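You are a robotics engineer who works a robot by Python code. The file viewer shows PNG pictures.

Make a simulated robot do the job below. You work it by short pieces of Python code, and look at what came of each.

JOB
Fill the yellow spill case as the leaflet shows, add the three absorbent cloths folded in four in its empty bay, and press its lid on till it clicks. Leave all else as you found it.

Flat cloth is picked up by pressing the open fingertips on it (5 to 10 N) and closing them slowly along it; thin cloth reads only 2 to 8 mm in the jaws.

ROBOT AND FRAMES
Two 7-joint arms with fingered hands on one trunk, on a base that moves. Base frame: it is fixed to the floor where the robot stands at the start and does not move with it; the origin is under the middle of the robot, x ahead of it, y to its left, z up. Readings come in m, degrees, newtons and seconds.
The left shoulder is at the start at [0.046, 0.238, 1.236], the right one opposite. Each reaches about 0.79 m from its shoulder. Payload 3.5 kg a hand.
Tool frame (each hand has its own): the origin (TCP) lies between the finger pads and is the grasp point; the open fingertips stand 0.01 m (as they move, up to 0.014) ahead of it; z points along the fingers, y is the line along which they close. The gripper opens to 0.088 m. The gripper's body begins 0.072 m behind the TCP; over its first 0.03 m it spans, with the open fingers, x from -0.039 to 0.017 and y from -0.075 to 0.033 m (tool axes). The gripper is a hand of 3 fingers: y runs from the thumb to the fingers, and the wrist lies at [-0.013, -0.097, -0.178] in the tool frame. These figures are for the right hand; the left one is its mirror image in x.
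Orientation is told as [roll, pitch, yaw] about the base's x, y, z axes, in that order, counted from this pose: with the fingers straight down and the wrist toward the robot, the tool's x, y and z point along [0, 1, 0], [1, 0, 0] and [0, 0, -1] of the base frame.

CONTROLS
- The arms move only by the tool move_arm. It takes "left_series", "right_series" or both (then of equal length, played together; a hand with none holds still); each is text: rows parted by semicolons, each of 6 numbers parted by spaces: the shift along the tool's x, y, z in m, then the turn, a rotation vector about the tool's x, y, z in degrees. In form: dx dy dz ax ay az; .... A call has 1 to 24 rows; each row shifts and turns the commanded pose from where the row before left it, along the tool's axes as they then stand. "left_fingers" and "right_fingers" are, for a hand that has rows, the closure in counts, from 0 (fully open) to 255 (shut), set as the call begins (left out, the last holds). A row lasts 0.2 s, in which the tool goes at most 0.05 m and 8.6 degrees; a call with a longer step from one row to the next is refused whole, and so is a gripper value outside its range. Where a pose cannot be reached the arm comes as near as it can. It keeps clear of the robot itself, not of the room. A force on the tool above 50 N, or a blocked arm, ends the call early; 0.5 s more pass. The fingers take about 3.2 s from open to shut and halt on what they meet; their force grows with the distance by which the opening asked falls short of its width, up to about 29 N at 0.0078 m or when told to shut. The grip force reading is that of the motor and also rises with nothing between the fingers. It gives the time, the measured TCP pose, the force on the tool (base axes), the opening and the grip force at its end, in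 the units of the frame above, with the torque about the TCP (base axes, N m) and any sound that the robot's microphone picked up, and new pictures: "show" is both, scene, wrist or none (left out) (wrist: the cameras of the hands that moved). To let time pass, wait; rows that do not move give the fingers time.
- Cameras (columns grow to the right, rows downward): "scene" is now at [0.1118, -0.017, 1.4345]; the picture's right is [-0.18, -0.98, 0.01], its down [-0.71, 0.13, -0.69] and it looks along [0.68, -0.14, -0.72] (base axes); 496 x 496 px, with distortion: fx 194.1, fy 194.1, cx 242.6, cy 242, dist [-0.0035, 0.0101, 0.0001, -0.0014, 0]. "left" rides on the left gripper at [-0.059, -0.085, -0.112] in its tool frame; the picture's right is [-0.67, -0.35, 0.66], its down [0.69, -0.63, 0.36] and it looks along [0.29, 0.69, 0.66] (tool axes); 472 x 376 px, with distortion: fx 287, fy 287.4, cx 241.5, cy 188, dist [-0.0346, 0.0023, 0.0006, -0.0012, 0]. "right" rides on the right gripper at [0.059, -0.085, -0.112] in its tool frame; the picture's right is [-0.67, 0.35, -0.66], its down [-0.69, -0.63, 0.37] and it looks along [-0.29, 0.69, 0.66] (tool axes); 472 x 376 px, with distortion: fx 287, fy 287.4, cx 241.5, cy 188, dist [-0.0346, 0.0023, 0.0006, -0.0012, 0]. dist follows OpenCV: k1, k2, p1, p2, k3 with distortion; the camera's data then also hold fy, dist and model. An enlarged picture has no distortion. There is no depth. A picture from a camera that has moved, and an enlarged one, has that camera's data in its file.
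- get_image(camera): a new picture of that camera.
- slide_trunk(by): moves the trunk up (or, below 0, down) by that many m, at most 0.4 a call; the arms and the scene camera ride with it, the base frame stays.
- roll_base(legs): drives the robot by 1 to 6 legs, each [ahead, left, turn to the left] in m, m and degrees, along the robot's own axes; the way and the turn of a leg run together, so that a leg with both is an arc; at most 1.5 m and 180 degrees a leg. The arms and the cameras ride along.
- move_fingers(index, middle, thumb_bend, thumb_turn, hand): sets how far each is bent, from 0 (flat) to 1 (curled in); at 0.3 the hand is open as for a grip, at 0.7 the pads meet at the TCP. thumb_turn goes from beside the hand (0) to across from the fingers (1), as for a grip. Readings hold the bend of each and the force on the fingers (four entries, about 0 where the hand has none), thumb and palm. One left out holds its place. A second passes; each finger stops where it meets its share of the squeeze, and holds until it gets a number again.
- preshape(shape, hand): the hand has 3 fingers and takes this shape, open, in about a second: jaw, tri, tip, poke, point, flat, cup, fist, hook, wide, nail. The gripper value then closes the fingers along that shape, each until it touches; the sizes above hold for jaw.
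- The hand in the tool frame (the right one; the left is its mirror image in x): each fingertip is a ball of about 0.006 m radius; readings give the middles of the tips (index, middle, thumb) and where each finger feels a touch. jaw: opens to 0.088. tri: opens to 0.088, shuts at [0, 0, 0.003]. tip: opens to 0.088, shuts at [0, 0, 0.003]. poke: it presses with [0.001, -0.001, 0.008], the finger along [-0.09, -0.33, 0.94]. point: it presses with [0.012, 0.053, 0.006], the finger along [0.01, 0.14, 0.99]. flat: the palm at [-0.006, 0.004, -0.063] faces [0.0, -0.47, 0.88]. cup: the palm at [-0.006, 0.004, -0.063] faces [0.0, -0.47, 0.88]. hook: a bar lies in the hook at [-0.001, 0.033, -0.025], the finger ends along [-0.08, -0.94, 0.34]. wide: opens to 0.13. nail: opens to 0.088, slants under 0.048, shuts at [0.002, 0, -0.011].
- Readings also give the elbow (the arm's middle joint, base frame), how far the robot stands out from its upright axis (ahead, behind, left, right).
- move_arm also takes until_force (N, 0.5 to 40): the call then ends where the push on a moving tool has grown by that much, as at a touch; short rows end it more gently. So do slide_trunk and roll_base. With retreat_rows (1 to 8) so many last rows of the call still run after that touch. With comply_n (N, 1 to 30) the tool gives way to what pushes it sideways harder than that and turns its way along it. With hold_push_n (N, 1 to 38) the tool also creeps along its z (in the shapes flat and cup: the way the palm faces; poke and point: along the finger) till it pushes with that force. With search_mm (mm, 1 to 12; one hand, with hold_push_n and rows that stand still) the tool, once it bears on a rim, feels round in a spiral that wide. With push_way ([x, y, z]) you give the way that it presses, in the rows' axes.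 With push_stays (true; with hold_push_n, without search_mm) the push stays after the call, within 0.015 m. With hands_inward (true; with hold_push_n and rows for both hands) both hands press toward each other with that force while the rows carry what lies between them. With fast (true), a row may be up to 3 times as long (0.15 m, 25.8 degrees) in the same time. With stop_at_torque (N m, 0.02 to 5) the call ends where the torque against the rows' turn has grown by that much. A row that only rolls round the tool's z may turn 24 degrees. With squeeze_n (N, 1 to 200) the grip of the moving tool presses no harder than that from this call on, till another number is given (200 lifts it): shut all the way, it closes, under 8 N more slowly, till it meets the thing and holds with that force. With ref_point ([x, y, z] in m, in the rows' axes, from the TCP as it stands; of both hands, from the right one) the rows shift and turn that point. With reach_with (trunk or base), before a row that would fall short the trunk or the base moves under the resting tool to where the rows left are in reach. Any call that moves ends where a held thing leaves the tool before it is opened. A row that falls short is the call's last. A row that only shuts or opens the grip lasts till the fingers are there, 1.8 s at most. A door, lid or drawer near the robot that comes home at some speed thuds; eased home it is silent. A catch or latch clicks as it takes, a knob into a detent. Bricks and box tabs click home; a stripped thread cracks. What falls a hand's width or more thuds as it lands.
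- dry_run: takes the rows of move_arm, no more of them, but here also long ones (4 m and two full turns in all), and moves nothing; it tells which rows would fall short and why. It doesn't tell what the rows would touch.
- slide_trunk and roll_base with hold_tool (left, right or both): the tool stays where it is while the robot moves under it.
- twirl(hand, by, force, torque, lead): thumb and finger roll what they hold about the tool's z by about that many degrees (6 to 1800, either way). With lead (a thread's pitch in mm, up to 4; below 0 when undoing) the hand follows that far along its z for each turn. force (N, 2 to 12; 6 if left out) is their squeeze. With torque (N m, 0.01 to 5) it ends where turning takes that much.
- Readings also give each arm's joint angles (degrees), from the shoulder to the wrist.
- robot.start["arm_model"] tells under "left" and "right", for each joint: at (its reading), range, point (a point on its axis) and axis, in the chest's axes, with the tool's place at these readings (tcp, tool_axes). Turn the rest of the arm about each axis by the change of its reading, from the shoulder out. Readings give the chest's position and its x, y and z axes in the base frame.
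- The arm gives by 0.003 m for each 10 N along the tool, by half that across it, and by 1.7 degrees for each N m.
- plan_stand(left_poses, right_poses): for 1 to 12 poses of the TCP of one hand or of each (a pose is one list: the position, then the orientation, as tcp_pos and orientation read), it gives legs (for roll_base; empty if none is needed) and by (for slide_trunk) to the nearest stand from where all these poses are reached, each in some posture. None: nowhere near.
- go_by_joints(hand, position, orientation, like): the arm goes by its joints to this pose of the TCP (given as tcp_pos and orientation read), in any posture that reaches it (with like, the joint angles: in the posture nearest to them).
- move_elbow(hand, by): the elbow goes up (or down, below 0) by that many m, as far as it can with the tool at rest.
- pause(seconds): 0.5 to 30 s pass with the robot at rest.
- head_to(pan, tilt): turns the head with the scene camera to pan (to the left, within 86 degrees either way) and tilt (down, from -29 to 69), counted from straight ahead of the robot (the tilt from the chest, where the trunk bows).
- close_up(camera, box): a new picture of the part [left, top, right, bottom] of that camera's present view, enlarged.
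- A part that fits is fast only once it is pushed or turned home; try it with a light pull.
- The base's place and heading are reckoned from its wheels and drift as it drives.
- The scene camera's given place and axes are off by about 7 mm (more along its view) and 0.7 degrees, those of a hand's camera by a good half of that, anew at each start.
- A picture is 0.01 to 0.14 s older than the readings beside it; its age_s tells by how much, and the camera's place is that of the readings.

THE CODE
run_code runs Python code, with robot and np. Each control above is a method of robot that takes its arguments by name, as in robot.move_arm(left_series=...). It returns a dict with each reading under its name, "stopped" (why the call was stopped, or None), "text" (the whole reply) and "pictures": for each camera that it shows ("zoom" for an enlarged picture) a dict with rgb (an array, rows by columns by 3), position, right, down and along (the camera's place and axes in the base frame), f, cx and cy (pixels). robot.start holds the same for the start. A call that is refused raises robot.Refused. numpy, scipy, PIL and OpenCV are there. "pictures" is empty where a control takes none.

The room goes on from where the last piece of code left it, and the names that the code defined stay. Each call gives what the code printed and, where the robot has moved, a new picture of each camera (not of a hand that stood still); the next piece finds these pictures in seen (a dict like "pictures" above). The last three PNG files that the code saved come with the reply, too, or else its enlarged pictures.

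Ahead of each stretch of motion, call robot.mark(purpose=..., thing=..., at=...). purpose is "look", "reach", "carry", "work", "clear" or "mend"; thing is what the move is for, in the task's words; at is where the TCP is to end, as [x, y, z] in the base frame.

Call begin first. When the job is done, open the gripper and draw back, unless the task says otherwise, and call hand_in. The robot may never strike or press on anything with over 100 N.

Request:
begin()

```text
The code runs in /workdir/runs/start0.
t: 0.0
left_tcp_pos: [0.5068, 0.1008, 1.0873]
left_orientation: [0.0, 0.1, 0.0]
left_ft_force: [0.0, 0.0, 0.0]
left_wrist_torque: [0.0, 0.0, 0.0]
left_opening: 0.0876
left_grip_force: 0.1
left_shape: jaw
left_bend: [0.3, 0.3, 0.3, 0.97]
left_finger forces: [0.0, 0.0, 0.0, 0.1, 0.0, 0.1]
left_fingertips: [[-0.0056, 0.0493, 0.0016], [0.0091, 0.0497, 0.0032], [-0.0004, -0.0501, 0.001]]
left_joint angles: [58.2, 30.1, -30.9, 110.1, 85.2, -138.6, 106.1]
left_elbow: [0.304, 0.328, 1.107]
right_tcp_pos: [0.3861, -0.271, 0.9949]
right_orientation: [0.0, -0.1, 0.0]
right_ft_force: [0.0, 0.0, 0.0]
right_wrist_torque: [0.0, 0.0, 0.0]
right_opening: 0.0876
right_grip_force: 0.0
right_shape: jaw
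right_bend: [0.3, 0.3, 0.3, 0.97]
right_finger forces: [0.0, 0.0, 0.1, 0.1, 0.0, 0.0]
right_fingertips: [[0.0054, 0.0485, 0.0022], [-0.0084, 0.0498, 0.0036], [0.0003, -0.0494, 0.0013]]
right_joint angles: [12.8, 19.6, 6.0, 138.4, 73.7, -141.0, 68.4]
right_elbow: [0.111, -0.34, 0.954]
trunk travel left (down, up): [-0.305, 0.149]
robot x, y, heading: [-0.0015, -0.0011, -0.1]
stands out: [0.57, 0.23, 0.4, 0.4]
chest position: [-0.0089, -0.0005, 1.2297]
chest axes: [[0.998, 0.0001, -0.063], [0.0, 1.0, 0.0004], [0.063, -0.0004, 0.998]]
head pan, tilt: [-10.6, 42.7]
at 0 s; pictures: scene, right, left
```

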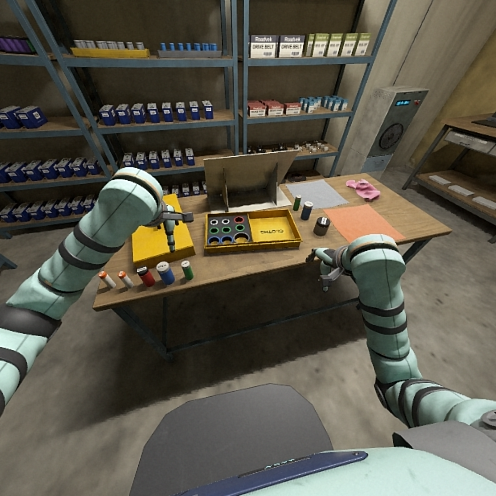

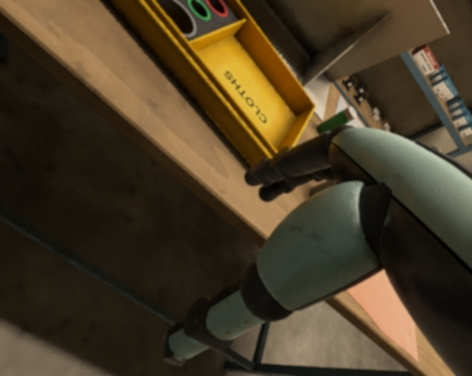

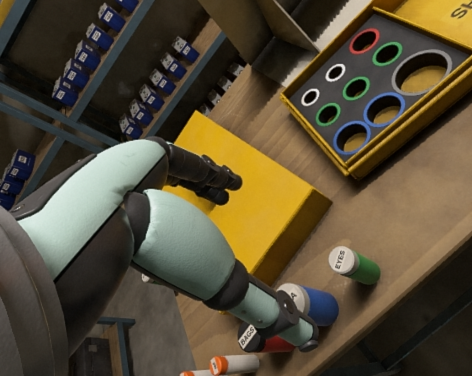

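```python
import numpy as np
from PIL import Image
print(robot.start.keys())
print({k:(v if k!='rgb' else v.shape) for k,v in robot.start['pictures']['scene'].items()})
def zoom(cam, box, name):
    r = robot.close_up(camera=cam, box=box)
    p = r['pictures']['zoom']
    Image.fromarray(p['rgb']).save(name)
    return p
z1=zoom('scene',[190,135,320,265],'z1.png')
z2=zoom('scene',[85,185,215,315],'z2.png')
z3=zoom('scene',[275,145,415,285],'z3.png')
print({k:(v if k!='rgb' else v.shape) for k,v in z1.items()})
print(robot.start['arm_model'])
```

```text
dict_keys(['stopped', 'text', 't', 'left_tcp_pos', 'left_orientation', 'left_ft_force', 'left_wrist_torque', 'left_opening', 'left_grip_force', 'left_shape', 'left_bend', 'left_finger forces', 'left_fingertips', 'left_joint angles', 'left_elbow', 'right_tcp_pos', 'right_orientation', 'right_ft_force', 'right_wrist_torque', 'right_opening', 'right_grip_force', 'right_shape', 'right_bend', 'right_finger forces', 'right_fingertips', 'right_joint angles', 'right_elbow', 'trunk travel left (down, up)', 'robot x, y, heading', 'stands out', 'chest position', 'chest axes', 'head pan, tilt', 'pictures', 'arm_model'])
{'position': array([ 0.1118, -0.017 ,  1.4345]), 'right': array([-0.1843, -0.9828,  0.0113]), 'down': array([-0.7115,  0.1255, -0.6914]), 'along': array([ 0.6781, -0.1355, -0.7224]), 'f': 194.1, 'cx': 242.6, 'cy': 242.0, 'fy': 194.1, 'dist': array([-0.0035,  0.0101,  0.0001, -0.0014,  0.    ]), 'model': 'radial', 'age_s': 0.031, 'rgb': (496, 496, 3)}
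{'position': array([ 0.1118, -0.017 ,  1.4345]), 'right': array([-0.1843, -0.9828,  0.0113]), 'down': array([-0.7115,  0.1255, -0.6914]), 'along': array([ 0.6781, -0.1355, -0.7224]), 'f': 739.7, 'cx': 200.3, 'cy': 408.1, 'age_s': 0.031, 'rgb': (496, 496, 3)}
{'left': {'at': [58.17, 30.08, -30.91, 110.14, 85.23, -138.57, 106.05], 'range': [[-66.0, 170.0], [-23.0, 147.0], [-147.0, 147.0], [2.0, 144.0], [-164.0, 164.0], [-164.0, 164.0], [-172.0, 172.0]], 'point': [[0.0372, 0.1735, 0.001], [0.0541, 0.2381, 0.01], [0.129, 0.2711, -0.0283], [0.3196, 0.3284, -0.1033], [0.3686, 0.2621, -0.0543], [0.4132, 0.1143, 0.0639], [0.449, 0.1143, 0.0221]], 'axis': [[0.0006, -0.9555, -0.2952], [0.5256, -0.2508, 0.8129], [-0.8292, -0.3649, 0.4235], [-0.1067, -0.6404, -0.7606], [-0.2296, 0.7601, -0.6079], [-0.9574, 0.2393, -0.1619], [-0.6509, 0.0, 0.7592]], 'slides': [False, False, False, False, False, False, False], 'tcp': [0.5211, 0.1016, -0.1075], 'tool_axes': [[-0.0001, 1.0, -0.0001], [0.998, 0.0001, 0.0629], [0.0629, -0.0001, -0.998]]}, 'right': {'at': [12.81, 19.64, 5.99, 138.43, 73.75, -141.02, 68.44], 'range': [[-66.0, 170.0], [-23.0, 147.0], [-147.0, 147.0], [2.0, 144.0], [-164.0, 164.0], [-164.0, 164.0], [-172.0, 172.0]], 'point': [[0.0372, -0.1725, 0.0011], [0.0416, -0.2398, 0.0016], [0.0618, -0.2695, -0.0812], [0.1369, -0.3398, -0.2675], [0.2056, -0.3263, -0.2019], [0.2979, -0.2827, -0.0365], [0.3339, -0.2828, -0.078]], 'axis': [[-0.0007, -0.9552, 0.2959], [-0.9746, -0.0656, -0.214], [0.2236, -0.329, -0.9175], [-0.1119, -0.9437, 0.3112], [0.4751, 0.2243, 0.8509], [0.9361, -0.3186, 0.1491], [0.6544, -0.0011, -0.7562]], 'slides': [False, False, False, False, False, False, False], 'tcp': [0.4066, -0.2703, -0.2073], 'tool_axes': [[0.0005, 1.0, -0.0009], [0.9977, -0.0005, 0.0675], [0.0675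, -0.001, -0.9977]]}}
at 0 s; pictures: z1.png, z2.png, z3.png
```

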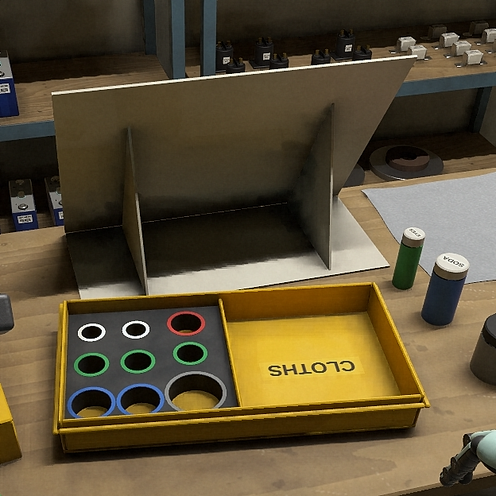

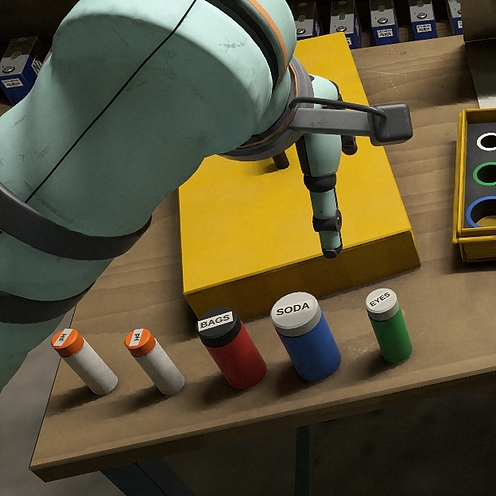

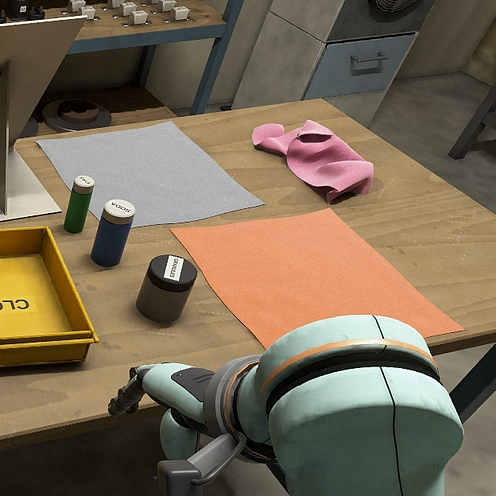

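```python
z1=zoom('scene',[80,130,460,340],'z1.png')
z2=zoom('scene',[300,60,496,256],'z2.png')
z3=zoom('scene',[0,100,250,350],'z3.png')
```

```text
at 0 s; pictures: z1.png, z2.png, z3.png
```

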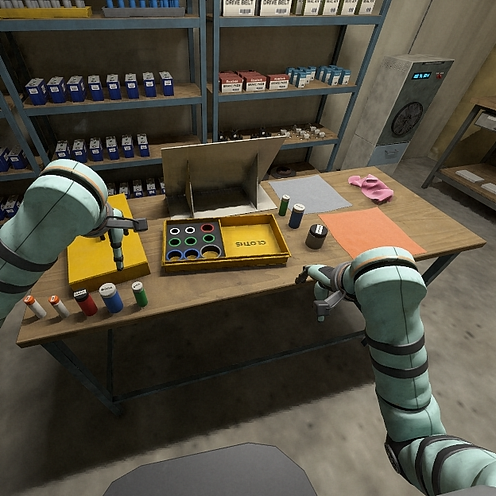

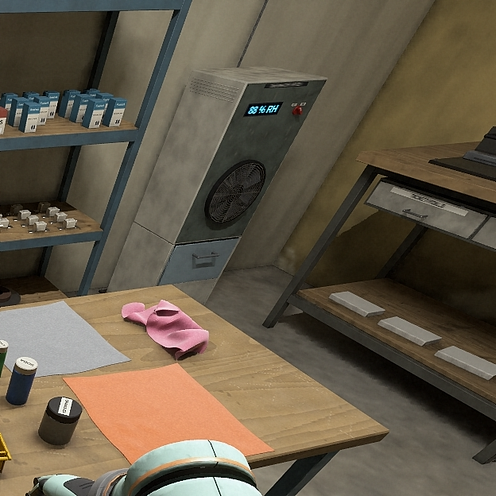

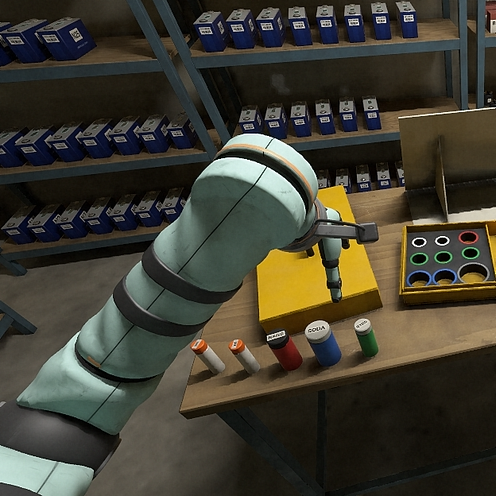

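```python
import cv2
from scipy.spatial.transform import Rotation as Rot
def ray(p,u,v):
    f=p['f']; fy=p.get('fy',f)
    if 'dist' in p and p['dist'] is not None:
        K=np.array([[f,0,p['cx']],[0,fy,p['cy']],[0,0,1.]])
        x,y=cv2.undistortPoints(np.array([[[u,v]]],float),K,np.array(p['dist'],float))[0,0]
    else:
        x=(u-p['cx'])/f; y=(v-p['cy'])/fy
    d=x*np.array(p['right'])+y*np.array(p['down'])+np.array(p['along'])
    return np.array(p['position'],float), d/np.linalg.norm(d)
def onz(p,u,v,z):
    o,d=ray(p,u,v); return o+d*(z-o[2])/d[2]
def tri(*obs):
    A=np.zeros((3,3)); b=np.zeros(3); rs=[]
    for p,u,v in obs:
        o,d=ray(p,u,v); M=np.eye(3)-np.outer(d,d); A+=M; b+=M@o; rs.append((o,M))
    X=np.linalg.solve(A,b)
    return X,[round(float(np.linalg.norm(M@(X-o))),4) for o,M in rs]
def proj(p,X):
    X=np.array(X,float)-np.array(p['position'])
    x,y,z=X@np.array(p['right']),X@np.array(p['down']),X@np.array(p['along'])
    x/=z;y/=z
    if 'dist' in p and p['dist'] is not None:
        k1,k2,p1,p2,k3=p['dist']; r2=x*x+y*y; s=1+k1*r2+k2*r2*r2+k3*r2**3
        x,y=x*s+2*p1*x*y+p2*(r2+2*x*x), y*s+p1*(r2+2*y*y)+2*p2*x*y
    return np.array([p['f']*x+p['cx'], p.get('fy',p['f'])*y+p['cy']])
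np.set_printoptions(precision=4,suppress=True)
zl=zoom('left',[270,0,472,202],'z1.png')
zl2=zoom('left',[180,200,400,376],'z2.png')
zs=zoom('scene',[200,195,270,265],'z3.png')
```

```text
at 0 s; pictures: z1.png, z2.png, z3.png
```

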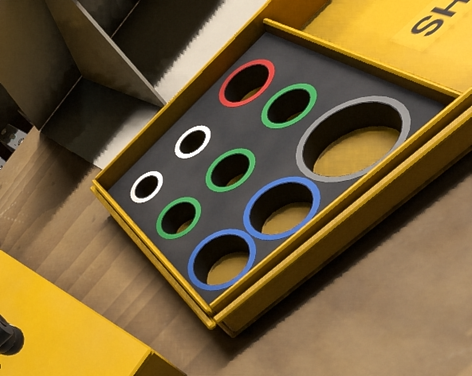

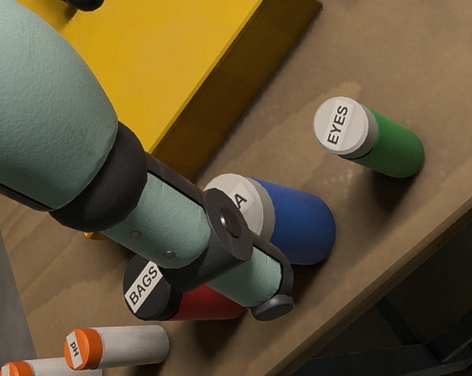

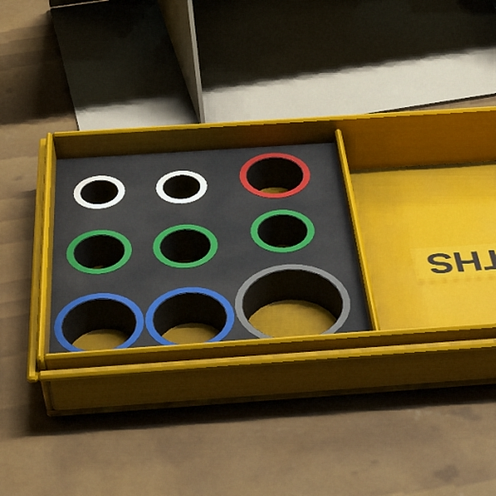

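```python
H={'w1':((99,191),(146.5,186)),'w2':((181.5,186.5),(193,141.5)),'red':((275,176),(247,83)),
'g1':((99,251.5),(178.5,217.5)),'g2':((185,246),(230.5,170)),'g3':((282.5,231),(289,105)),
'b1':((99,323),(222,259)),'b2':((190,317),(281,208)),'grey':((293,303),(354,138))}
holes={}
for k,(a,b) in H.items():
    X,e=tri((zs,*a),(zl,*b)); holes[k]=X; print(k,X,e)
zs2=robot.close_up(camera='scene',box=[85,185,215,315])['pictures']['zoom']
print('eyes',tri((zs2,380,299),(zl2,339,125)))
print('bags',tri((zs2,217,323),(zl2,144,288)))
print('pH2',tri((zs2,137,339),(zl2,74,348)))
print('lid corner',tri((zs2,412,229),(zl2,283,-15)))
S0=robot.start['pictures']['scene']
for z in (0.74,0.76,0.78,0.8,0.82):
    print(z,[onz(S0,u,v,z) for u,v in [(93,305),(452,231),(367,173)]])
```

```text
w1 [ 0.9705 -0.0219  0.7199] [0.0039, 0.0039]
w2 [ 0.9034 -0.0824  0.7725] [0.0046, 0.0046]
red [ 0.8723 -0.1475  0.8001] [0.0056, 0.0056]
g1 [ 0.8771 -0.0154  0.7355] [0.0003, 0.0003]
g2 [ 0.8272 -0.076   0.7791] [0.0022, 0.0022]
g3 [ 0.8058 -0.1418  0.8046] [0.004, 0.004]
b1 [ 0.7528 -0.0075  0.7832] [0.0027, 0.0027]
b2 [ 0.7365 -0.0678  0.7968] [0.0005, 0.0005]
grey [ 0.7188 -0.133   0.8182] [0.0013, 0.0013]
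eyes (array([0.5452, 0.1022, 0.9054]), [0.0072, 0.0072])
bags (array([0.5256, 0.2264, 0.9347]), [0.0082, 0.0082])
pH2 (array([0.5264, 0.2902, 0.9274]), [0.0075, 0.0075])
lid corner (array([0.6452, 0.0794, 0.8857]), [0.0104, 0.0104])
0.74 [array([0.5408, 0.4619, 0.74  ]), array([ 0.6502, -1.2561,  0.74  ]), array([ 1.3153, -1.2181,  0.74  ])]
0.76 [array([0.5284, 0.4481, 0.76  ]), array([ 0.6347, -1.2204,  0.76  ]), array([ 1.2806, -1.1835,  0.76  ])]
0.78 [array([0.5161, 0.4343, 0.78  ]), array([ 0.6192, -1.1848,  0.78  ]), array([ 1.246 , -1.1489,  0.78  ])]
0.8 [array([0.5037, 0.4205, 0.8   ]), array([ 0.6037, -1.1491,  0.8   ]), array([ 1.2113, -1.1143,  0.8   ])]
0.82 [array([0.4914, 0.4067, 0.82  ]), array([ 0.5882, -1.1134,  0.82  ]), array([ 1.1766, -1.0797,  0.82  ])]
at 0 s; pictures: 011_zoom.png
```

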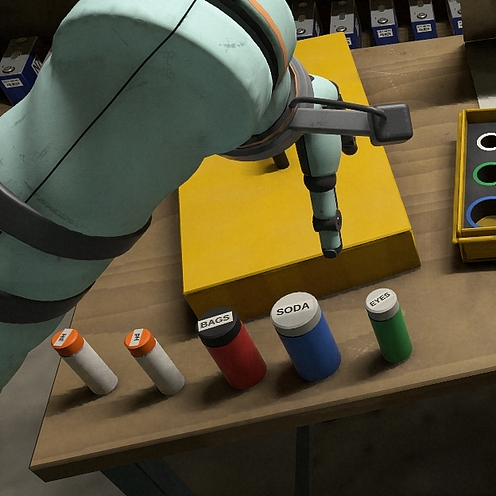

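```python
zr=zoom('right',[130,0,350,190],'z1.png')
zs3=zoom('scene',[240,195,310,265],'z2.png')
zl3=zoom('left',[360,0,472,90],'z3.png')
for p in (zr,zs3,zl3): print({k:(v if k!='rgb' else v.shape) for k,v in p.items()})
```

```text
{'position': array([ 0.3002, -0.2116,  1.1077]), 'right': array([ 0.3466, -0.6702,  0.6562]), 'down': array([-0.6284, -0.6853, -0.3679]), 'along': array([ 0.6963, -0.2849, -0.6588]), 'f': 556.8, 'cx': 238.3, 'cy': 372.3, 'age_s': 0.037, 'rgb': (376, 472, 3)}
{'position': array([ 0.1118, -0.017 ,  1.4345]), 'right': array([-0.1843, -0.9828,  0.0113]), 'down': array([-0.7115,  0.1255, -0.6914]), 'along': array([ 0.6781, -0.1355, -0.7224]), 'f': 1373.3, 'cx': 18.1, 'cy': 332.9, 'age_s': 0.031, 'rgb': (496, 496, 3)}
{'position': array([0.4217, 0.0416, 1.2008]), 'right': array([-0.3493, -0.6691, -0.656 ]), 'down': array([-0.6303,  0.6858, -0.3638]), 'along': array([ 0.6933,  0.2865, -0.6613]), 'f': 1116.0, 'cx': -464.8, 'cy': 761.1, 'age_s': 0.037, 'rgb': (376, 472, 3)}
at 0 s; pictures: z1.png, z2.png, z3.png
```

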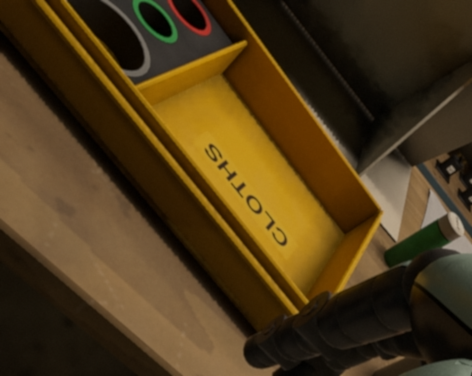

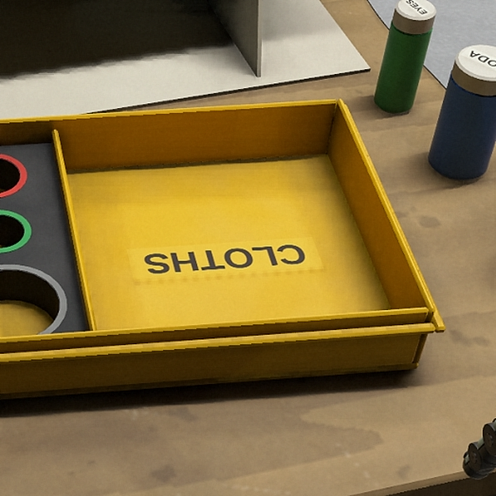

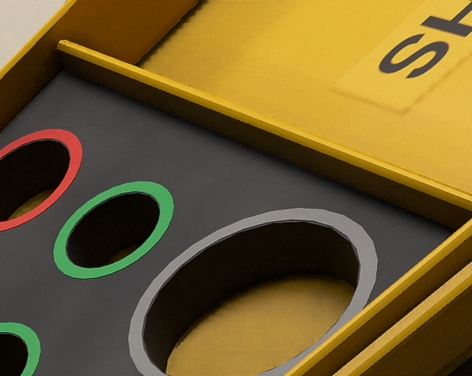

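```python
print('g3',tri((zs,282.5,231),(zl3,113.5,229),(zr,155,20)))
print('g3 l-r',tri((zl3,113.5,229),(zr,155,20)))
print('g3 s-r',tri((zs,282.5,231),(zr,155,20)))
print('div far',tri((zs3,55,130),(zl3,61,43),(zr,245,43)))
print('div far l-r',tri((zl3,61,43),(zr,245,43)))
print('div far s-r',tri((zs3,55,130),(zr,245,43)))
print('S',tri((zs3,157,263),(zl3,413,57),(zr,214,153)))
print('S l-r',tri((zl3,413,57),(zr,214,153)))
print('S s-r',tri((zs3,157,263),(zr,214,153)))
print('far right corner',tri((zs3,340,101),(zr,381,213)))
print('eyes2 top',tri((zs3,415,8),(zr,453,226)))
print('eyes2 bottom',tri((zs3,394,103),(zr,393,256)))
```

```text
g3 (array([ 0.7203, -0.1129,  0.8903]), [0.0151, 0.0111, 0.0058])
g3 l-r (array([ 0.7318, -0.1069,  0.8881]), [0.0026, 0.0026])
g3 s-r (array([ 0.681 , -0.1196,  0.915 ]), [0.0014, 0.0014])
div far (array([ 0.7978, -0.1613,  0.9   ]), [0.0162, 0.0122, 0.0065])
div far l-r (array([ 0.812 , -0.1559,  0.8973]), [0.0038, 0.0038])
div far s-r (array([ 0.7495, -0.1647,  0.9263]), [0.0003, 0.0003])
S (array([ 0.7096, -0.2089,  0.8601]), [0.0164, 0.0104, 0.0081])
S l-r (array([ 0.7186, -0.2035,  0.86  ]), [0.0032, 0.0032])
S s-r (array([ 0.6544, -0.2056,  0.9001]), [0.0008, 0.0008])
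far right corner (array([ 0.732 , -0.3316,  0.9372]), [0.0039, 0.0039])
eyes2 top (array([ 0.7897, -0.3955,  0.9578]), [0.0056, 0.0056])
eyes2 bottom (array([ 0.7522, -0.3769,  0.9146]), [0.0054, 0.0054])
at 0 s; pictures: none, as the robot has not moved
```

```python
zp=zoom('scene',[335,165,395,225],'z1.png')
zc=zoom('scene',[280,165,410,265],'z2.png')
zst=zoom('scene',[150,140,300,230],'z3.png')
for z in (0.85,0.87):
    print(z,'table',[onz(S0,u,v,z) for u,v in [(93,305),(452,231),(367,173)]])
print('floor',[onz(S0,u,v,0) for u,v in [(12,265),(170,358),(403,188),(330,176),(370,178)]])
```

```text
0.85 table [array([0.4728, 0.386 , 0.85  ]), array([ 0.5649, -1.0599,  0.85  ]), array([ 1.1247, -1.0278,  0.85  ])]
0.87 table [array([0.4605, 0.3722, 0.87  ]), array([ 0.5494, -1.0242,  0.87  ]), array([ 1.09  , -0.9933,  0.87  ])]
floor [array([1.5361, 1.7845, 0.    ]), array([0.5179, 0.3679, 0.    ]), array([ 2.1048, -2.7244,  0.    ]), array([ 2.6043, -1.8683, -0.    ]), array([ 2.445 , -2.4432, -0.    ])]
at 0 s; pictures: z1.png, z2.png, z3.png
```

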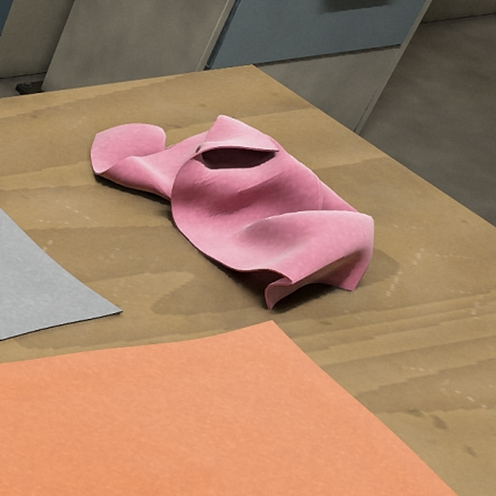

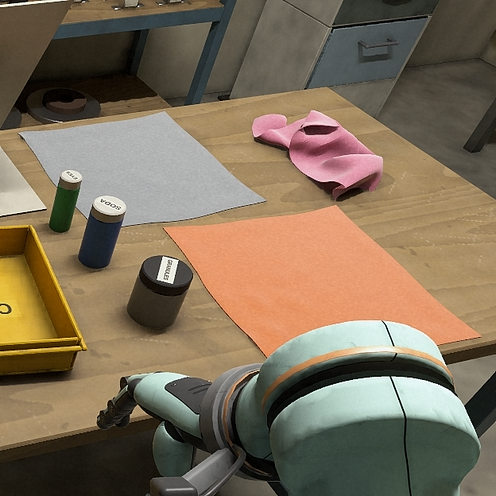

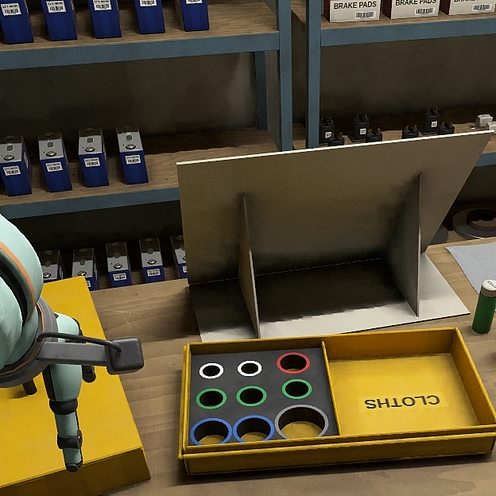

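```python
def projN(p,X):
    X=np.asarray(X,float)-np.array(p['position'])
    x,y,z=X@np.array(p['right']),X@np.array(p['down']),X@np.array(p['along'])
    bad=z<=0.01
    z=np.where(bad,1,z)
    x=x/z;y=y/z
    if 'dist' in p and p['dist'] is not None:
        k1,k2,p1,p2,k3=p['dist']; r2=x*x+y*y; s=1+k1*r2+k2*r2*r2+k3*r2**3
        x,y=x*s+2*p1*x*y+p2*(r2+2*x*x), y*s+p1*(r2+2*y*y)+2*p2*x*y
    u=p['f']*x+p['cx']; v=p.get('fy',p['f'])*y+p['cy']
    return np.where(bad,-1e4,u),np.where(bad,-1e4,v)
def topdown(ps,z,x0,x1,y0,y1,res=0.001,grid=0.05,name=None):
    # image up = +x, image left = +y
    if isinstance(ps,dict): ps=[ps]
    xs=np.arange(x1,x0,-res); ys=np.arange(y1,y0,-res)
    Y,X=np.meshgrid(ys,xs); P=np.stack([X,Y,np.full_like(X,z)],-1)
    out=np.zeros(X.shape+(3,),np.uint8)
    for p in ps:
        u,v=projN(p,P); h,w=p['rgb'].shape[:2]
        im=cv2.remap(np.ascontiguousarray(p['rgb']),u.astype(np.float32),v.astype(np.float32),cv2.INTER_CUBIC)
        m=(u>=0)&(u<=w-1)&(v>=0)&(v<=h-1); out[m]=im[m]
    if grid:
        ov=out.copy()
        for gx in np.arange(np.ceil(x0/grid),np.floor(x1/grid)+1)*grid:
            r=int(round((x1-gx)/res)); cv2.line(ov,(0,r),(out.shape[1],r),(0,255,255),1)
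        for gy in np.arange(np.ceil(y0/grid),np.floor(y1/grid)+1)*grid:
            c=int(round((y1-gy)/res)); cv2.line(ov,(c,0),(c,out.shape[0]),(0,255,255),1)
        out=cv2.addWeighted(out,0.75,ov,0.25,0)
        for gx in np.arange(np.ceil(x0/grid),np.floor(x1/grid)+1)*grid:
            r=int(round((x1-gx)/res)); cv2.putText(out,'%.2f'%gx,(2,r-2),0,0.35,(255,255,0),1)
        for gy in np.arange(np.ceil(y0/grid),np.floor(y1/grid)+1)*grid:
            c=int(round((y1-gy)/res)); cv2.putText(out,'%.2f'%gy,(c+2,10),0,0.35,(255,255,0),1)
    if name: Image.fromarray(out).save(name)
    return out
_=topdown([S0,zc,zst,zs2],0.86,0.35,1.25,-1.15,0.5,res=0.0015,grid=0.1,name='top.png')
```

```text
at 0 s; pictures: top.png
```

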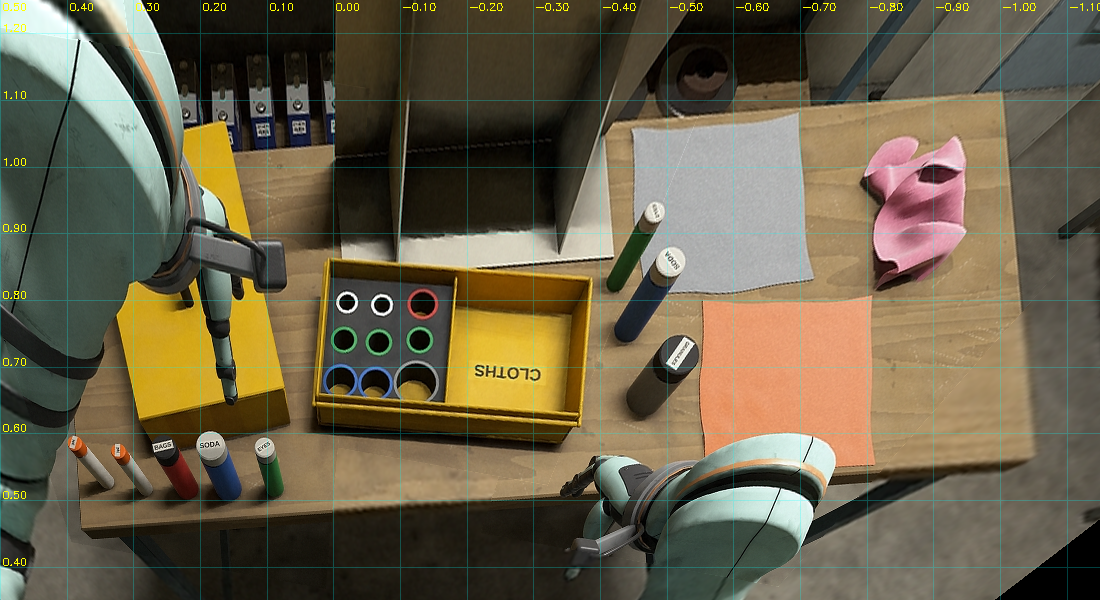

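```python
robot.mark(purpose='look',thing='way round the table to the leaflet',at=[0.5068,0.1008,1.0873])
r=robot.head_to(pan=50,tilt=40)
S1=r['pictures']['scene']
print(r['text'])
_=topdown([S0,S1],0.0,-0.8,3.0,-1.5,2.5,res=0.005,grid=0.5,name='top.png')
```

```text
t: 1.7
left_tcp_pos: [0.5071, 0.1006, 1.0877]
left_orientation: [0.1, 0.2, 0.0]
left_ft_force: [-0.9, 0.3, -0.1]
left_wrist_torque: [0.04, -0.09, -0.06]
left_opening: 0.0876
left_grip_force: 0.1
left_shape: jaw
left_bend: [0.3, 0.3, 0.3, 0.97]
left_finger forces: [0.0, 0.1, 0.0, 0.1, 0.0, 0.0]
left_fingertips: [[-0.0056, 0.0493, 0.0016], [0.0091, 0.0497, 0.0032], [-0.0004, -0.0501, 0.001]]
left_joint angles: [58.3, 30.0, -30.9, 110.0, 85.3, -138.6, 106.1]
left_elbow: [0.304, 0.328, 1.107]
right_tcp_pos: [0.3862, -0.2712, 0.9953]
right_orientation: [0.0, -0.1, 0.0]
right_ft_force: [0.0, 0.2, -0.1]
right_wrist_torque: [-0.03, 0.0, 0.0]
right_opening: 0.0876
right_grip_force: 0.0
right_shape: jaw
right_bend: [0.3, 0.3, 0.3, 0.97]
right_finger forces: [0.0, 0.0, 0.0, 0.0, 0.0, 0.0]
right_fingertips: [[0.0054, 0.0485, 0.0022], [-0.0084, 0.0498, 0.0036], [0.0003, -0.0494, 0.0013]]
right_joint angles: [12.9, 19.7, 6.1, 138.4, 74.0, -141.2, 68.6]
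right_elbow: [0.111, -0.34, 0.954]
trunk travel left (down, up): [-0.305, 0.149]
robot x, y, heading: [-0.0015, -0.0011, -0.1]
stands out: [0.57, 0.23, 0.4, 0.4]
chest position: [-0.0089, -0.0004, 1.2297]
chest axes: [[0.998, 0.0, -0.063], [0.0, 1.0, 0.0003], [0.063, -0.0003, 0.998]]
head pan, tilt: [50.0, 40.0]
at 2 s; pictures: scene, top.png
```

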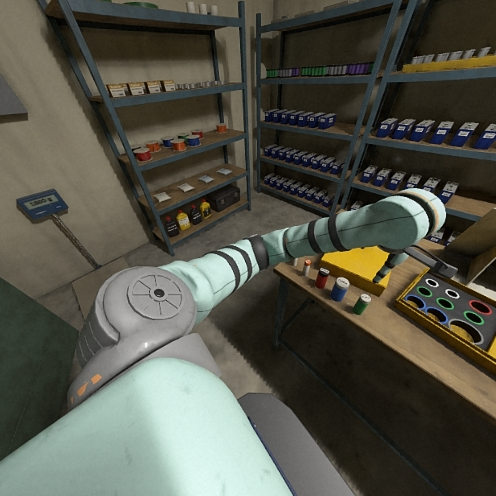

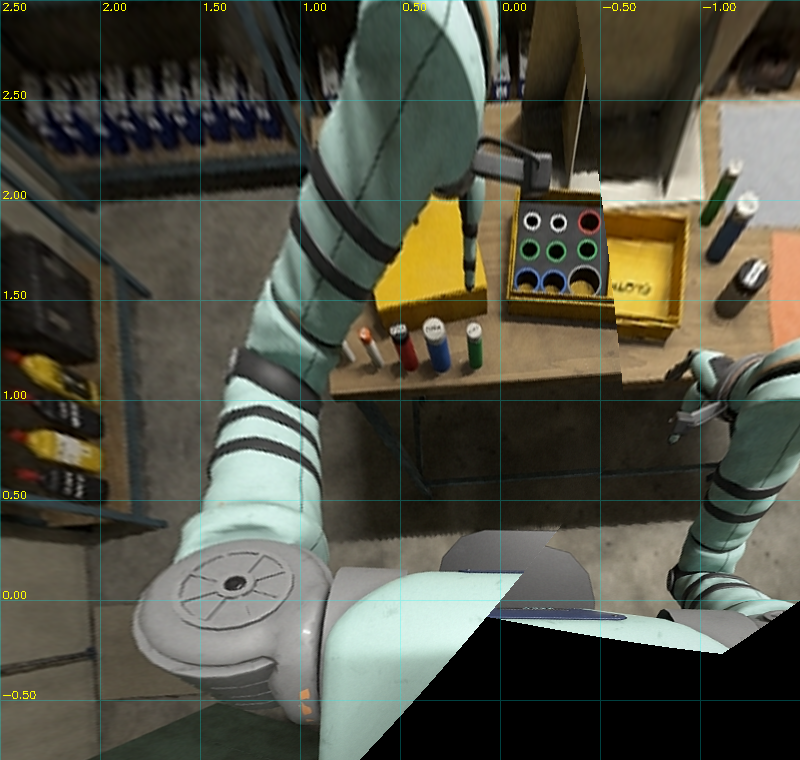

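```python
a=zoom('scene',[0,230,220,450],'z1.png')
b=zoom('scene',[130,130,370,370],'z2.png')
c=zoom('scene',[260,200,496,436],'z3.png')
R0=robot.start['pictures']['right']; L0=robot.start['pictures']['left']
print('board top right',tri((zst,494,131),(R0,446,33)))
print('board top left ray', onz(zst,177,163,1.05),onz(zst,177,163,1.1))
```

```text
board top right (array([ 0.875 , -0.3935,  1.1233]), [0.007, 0.007])
board top left ray [ 1.0222 -0.0099  1.05  ] [ 0.9038 -0.0108  1.1   ]
at 2 s; pictures: z1.png, z2.png, z3.png
```

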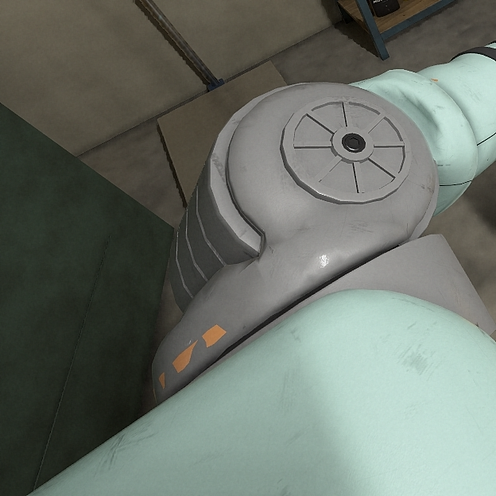

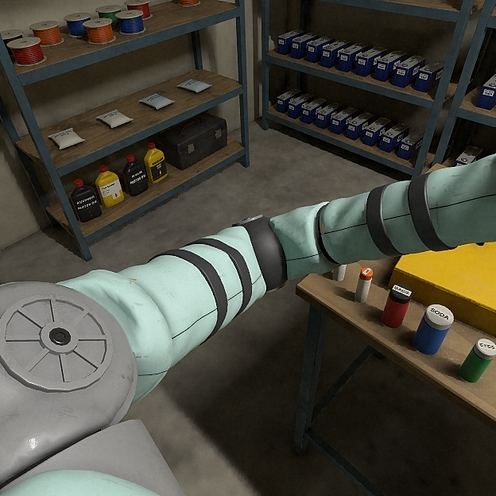

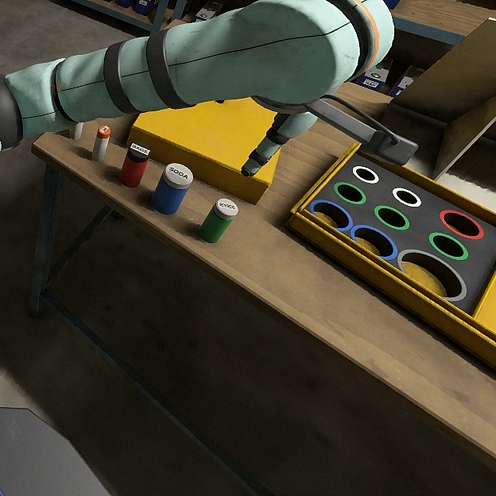

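```python
from scipy.optimize import least_squares, minimize
from scipy.spatial.transform import Slerp
R00=np.array([[0,1,0],[1,0,0],[0,0,-1.]]).T
def RM(rpy): return Rot.from_euler('xyz',rpy,degrees=True).as_matrix()@R00
def RPY(R): return Rot.from_matrix(R@R00.T).as_euler('xyz',degrees=True)
AM=robot.start['arm_model']
def fk_chest(hand,q,allpts=False):
    m=AM[hand]; R=np.eye(3); t=np.zeros(3); pts=[]
    for i in range(7):
        a=np.array(m['axis'][i]); a/=np.linalg.norm(a); p=np.array(m['point'][i])
        pts.append(R@p+t)
        Ri=Rot.from_rotvec(a*np.radians(q[i]-m['at'][i])).as_matrix()
        t=t+R@(p-Ri@p); R=R@Ri
    P=R@np.array(m['tcp'])+t; Rt=R@np.array(m['tool_axes']).T
    return (P,Rt,np.array(pts)) if allpts else (P,Rt)
def fk(hand,q,cp,cR):
    P,Rt,pts=fk_chest(hand,q,True)
    return cR@P+cp, cR@Rt, pts@cR.T+cp
ST=dict(r)
def upd(r):
    for k,v in r.items():
        if k not in('pictures',): ST[k]=v
    return r
def chest(): return np.array(ST['chest position']),np.array(ST['chest axes']).T
def pose(h): return np.array(ST[h+'_tcp_pos'],float),RM(ST[h+'_orientation'])
cp,cR=chest()
for h in('left','right'):
    P,Rt,pts=fk(h,ST[h+'_joint angles'],cp,cR); print(P,RPY(Rt),pts[3])
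CAM={'left':(np.array([-0.059,-0.085,-0.112]),),'right':(np.array([0.059,-0.085,-0.112]),)}
CAMT={}
for h in('left','right'):
    p=robot.start['pictures'][h]; P=np.array(robot.start[h+'_tcp_pos']); R=RM(robot.start[h+'_orientation'])
    CAMT[h]=(R.T@(p['position']-P), R.T@np.array([p['right'],p['down'],p['along']]).T)
    print(CAMT[h])
def camat(h,P,R):
    t,M=CAMT[h]; W=R@M; p=dict(robot.start['pictures'][h]); p.update(position=P+R@t,right=W[:,0],down=W[:,1],along=W[:,2]); return p
board=np.array([[0.86,-0.01,1.12],[0.885,-0.39,1.12],[1.0,0.0,0.87],[1.03,-0.39,0.87]])
bn=np.cross(board[1]-board[0],board[2]-board[0]); bn/=np.linalg.norm(bn); bn*=np.sign(bn[0]); bc=board.mean(0)
lim=np.array(AM['left']['range'])
for off in ([0.18,-0.1,0],[0.18,-0.1,0.14],[0.18,-0.25,0.0]):
    cp2=cp+np.array(off); q0=np.array(ST['left_joint angles'])
    def cost(q):
        P,Rt,pts=fk('left',q,cp2,cR); c=camat('left',P,Rt); d=c['position']-bc; D=np.linalg.norm(d)
        u,v=projN(c,board)
        pen=(np.maximum(0,250-u)**2+np.maximum(0,u-462)**2+np.maximum(0,10-v)**2+np.maximum(0,v-366)**2).sum()*1e-4
        return -np.degrees(np.arcsin(d@bn/D))/10+pen+100*max(0,1.22-P[2])**2+2e-5*((q-q0)**2).sum()
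    lb=lim[:,0]+8; lb[3]=28
    s=minimize(cost,q0,bounds=list(zip(lb,lim[:,1]-8)))
    P,Rt,pts=fk('left',s.x,cp2,cR); c=camat('left',P,Rt); d=c['position']-bc
    print(off,s.x.round(),P,RPY(Rt),c['position'],np.degrees(np.arcsin(d@bn/np.linalg.norm(d))),np.linalg.norm(d),np.array(projN(c,board)).round())
```

```text
[0.5047 0.1006 1.0902] [-0.0429  0.0337  0.0163] [0.304  0.3275 1.107 ]
[ 0.384  -0.2711  0.9976] [-0.0158 -0.2432 -0.0606] [ 0.1114 -0.3404  0.9543]
(array([-0.0592, -0.0853, -0.1134]), array([[-0.6691,  0.6858,  0.2865],
       [-0.3482, -0.6297,  0.6945],
       [ 0.6566,  0.3649,  0.6601]]))
(array([ 0.0594, -0.0857, -0.1129]), array([[-0.6702, -0.6853, -0.2849],
       [ 0.3477, -0.629 ,  0.6951],
       [-0.6556,  0.3668,  0.66  ]]))
[0.18, -0.1, 0] [  97.   26.  -16.   28.   97. -118.  145.] [0.8564 0.0161 1.26  ] [-33.3496  57.0555  64.3203] [0.871  0.0761 1.4007] 17.768675989741663 0.4947567881728016 [[240. 444. 262. 391.]
 [208. 370. 120. 237.]]
[0.18, -0.1, 0.14] [  94.   24.  -19.   28.   91. -115.  145.] [0.8648 0.018  1.344 ] [-26.1061  51.6871  72.4291] [0.8823 0.0622 1.4902] 21.238325375171303 0.5625538979056623 [[242. 425. 274. 394.]
 [209. 370. 140. 252.]]
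[0.18, -0.25, 0.0] [  98.   32.  -20.   28.  107. -135.  164.] [ 0.8352 -0.0653  1.2644] [-13.991   54.5383  90.6134] [ 0.8647 -0.0132  1.4059] 18.217930386301596 0.4572571065105275 [[233. 430. 297. 414.]
 [126. 373.  75. 234.]]
at 2 s; pictures: none, as the robot has not moved
```

```python
def brief(r,hands=('left','right')):
    s='t=%s stop=%s'%(r.get('t'),r.get('stopped'))
    for h in hands:
        s+='\n %s P=%s O=%s F=%s T=%s open=%s grip=%s ff=%s q=%s'%(h,r[h+'_tcp_pos'],r[h+'_orientation'],r[h+'_ft_force'],r[h+'_wrist_torque'],r[h+'_opening'],r[h+'_grip_force'],r[h+'_finger forces'],r[h+'_joint angles'])
    s+='\n base=%s chest=%s'%(r['robot x, y, heading'],r['chest position'])
    known=set(robot.start.keys())
    ex={k:v for k,v in r.items() if k not in known}
    if ex: s+='\n extra=%s'%ex
    print(s)
robot.mark(purpose='look',thing='leaflet',at=[0.865,0.018,1.344])
r=upd(robot.slide_trunk(by=0.14)); brief(r)
r=upd(robot.roll_base(legs=[[0.18,-0.1,0]])); brief(r)
r=upd(robot.head_to(pan=0,tilt=55)); S2=r['pictures']['scene']
print(r['text'])
```

```text
t=4.0 stop=None
 left P=[0.5066, 0.1009, 1.2261] O=[0.1, 0.2, 0.0] F=[-0.5, 1.2, -0.2] T=[-0.17, 0.03, -0.12] open=0.0876 grip=0.0 ff=[0.0, 0.0, 0.0, 0.1, 0.0, 0.0] q=[69.7, 44.2, -53.7, 106.2, 84.9, -110.5, 103.7]
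 right P=[0.3861, -0.2715, 1.1336] O=[0.0, -0.1, 0.1] F=[0.1, -0.8, 0.7] T=[-0.04, -0.02, 0.09] open=0.0876 grip=0.0 ff=[0.0, 0.0, 0.0, 0.1, 0.0, 0.0] q=[14.2, 53.6, -13.8, 134.3, 72.2, -109.5, 80.3]
 base=[-0.0015, -0.0011, -0.1] chest=[-0.0275, -0.0008, 1.3713]
t=6.2 stop=None
 left P=[0.6889, 0.0039, 1.2263] O=[0.1, 0.3, 0.5] F=[-2.1, 0.9, 0.5] T=[-0.17, -0.05, -0.1] open=0.0876 grip=0.0 ff=[0.1, 0.1, 0.0, 0.1, 0.1, 0.0] q=[69.9, 44.2, -53.6, 106.2, 85.2, -110.6, 103.8]
 right P=[0.571, -0.3693, 1.1337] O=[0.1, 0.0, 0.6] F=[-0.3, -0.9, -0.1] T=[-0.09, -0.17, 0.17] open=0.0876 grip=0.0 ff=[0.0, 0.0, 0.1, 0.0, 0.0, 0.0] q=[14.2, 53.6, -13.6, 134.4, 72.4, -109.7, 80.4]
 base=[0.1823, -0.0973, 0.4] chest=[0.1561, -0.102, 1.371]
t: 7.8
left_tcp_pos: [0.6865, 0.0053, 1.2273]
left_orientation: [0.1, 0.2, 0.5]
left_ft_force: [-0.4, 0.5, 0.5]
left_wrist_torque: [-0.12, 0.08, -0.09]
left_opening: 0.0876
left_grip_force: 0.1
left_shape: jaw
left_bend: [0.3, 0.3, 0.3, 0.97]
left_finger forces: [0.0, 0.1, 0.0, 0.0, 0.1, 0.1]
left_fingertips: [[-0.0056, 0.0493, 0.0016], [0.0091, 0.0497, 0.0032], [-0.0004, -0.0501, 0.001]]
left_joint angles: [69.9, 44.2, -53.6, 106.2, 85.2, -110.6, 103.8]
left_elbow: [0.474, 0.274, 1.343]
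right_tcp_pos: [0.5689, -0.3681, 1.1347]
right_orientation: [0.1, -0.1, 0.6]
right_ft_force: [0.0, -1.6, 0.0]
right_wrist_torque: [0.04, -0.16, 0.15]
right_opening: 0.0876
right_grip_force: 0.0
right_shape: jaw
right_bend: [0.3, 0.3, 0.3, 0.97]
right_finger forces: [0.1, 0.1, 0.1, 0.1, 0.0, 0.1]
right_fingertips: [[0.0054, 0.0485, 0.0022], [-0.0084, 0.0498, 0.0036], [0.0003, -0.0494, 0.0013]]
right_joint angles: [14.3, 53.6, -13.6, 134.4, 72.5, -109.7, 80.5]
right_elbow: [0.287, -0.573, 1.203]
trunk travel left (down, up): [-0.445, 0.009]
robot x, y, heading: [0.1821, -0.0971, 0.4]
stands out: [0.57, 0.26, 0.44, 0.55]
chest position: [0.1534, -0.1006, 1.3711]
chest axes: [[1.0, 0.0078, -0.0024], [-0.0078, 1.0, 0.0006], [0.0025, -0.0006, 1.0]]
head pan, tilt: [0.1, 54.9]
at 8 s; pictures: scene, right, left
```

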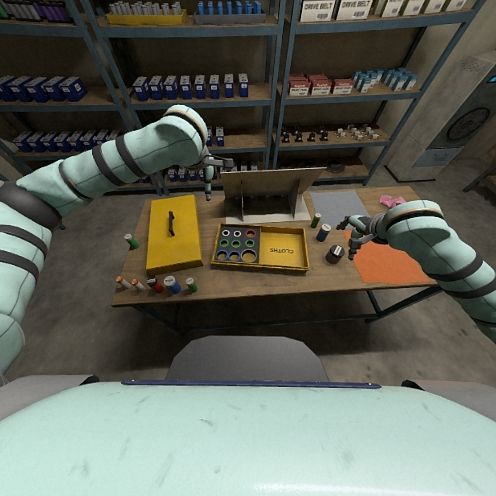

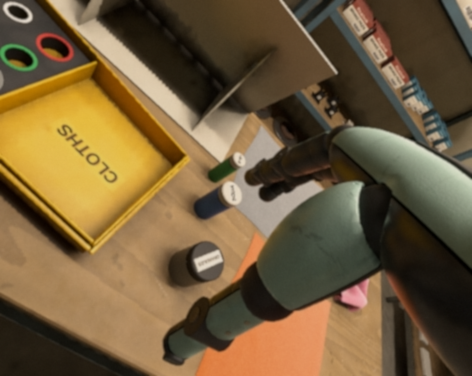

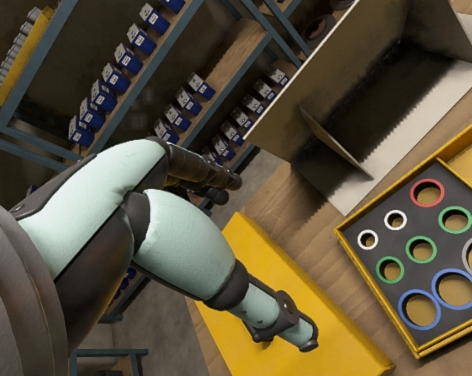

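```python
A_s1=zoom('scene',[105,185,225,305],'z1.png')
A_s2=zoom('scene',[205,160,345,300],'z2.png')
A_l=zoom('left',[300,130,472,376],'z3.png')
A_r=robot.close_up(camera='right',box=[0,0,270,300])['pictures']['zoom']
A_L=seen['left'];A_R=seen['right']
Image.fromarray(A_r['rgb']).save('a_r.png')
```

```text
at 8 s; pictures: z2.png, z3.png, a_r.png
```

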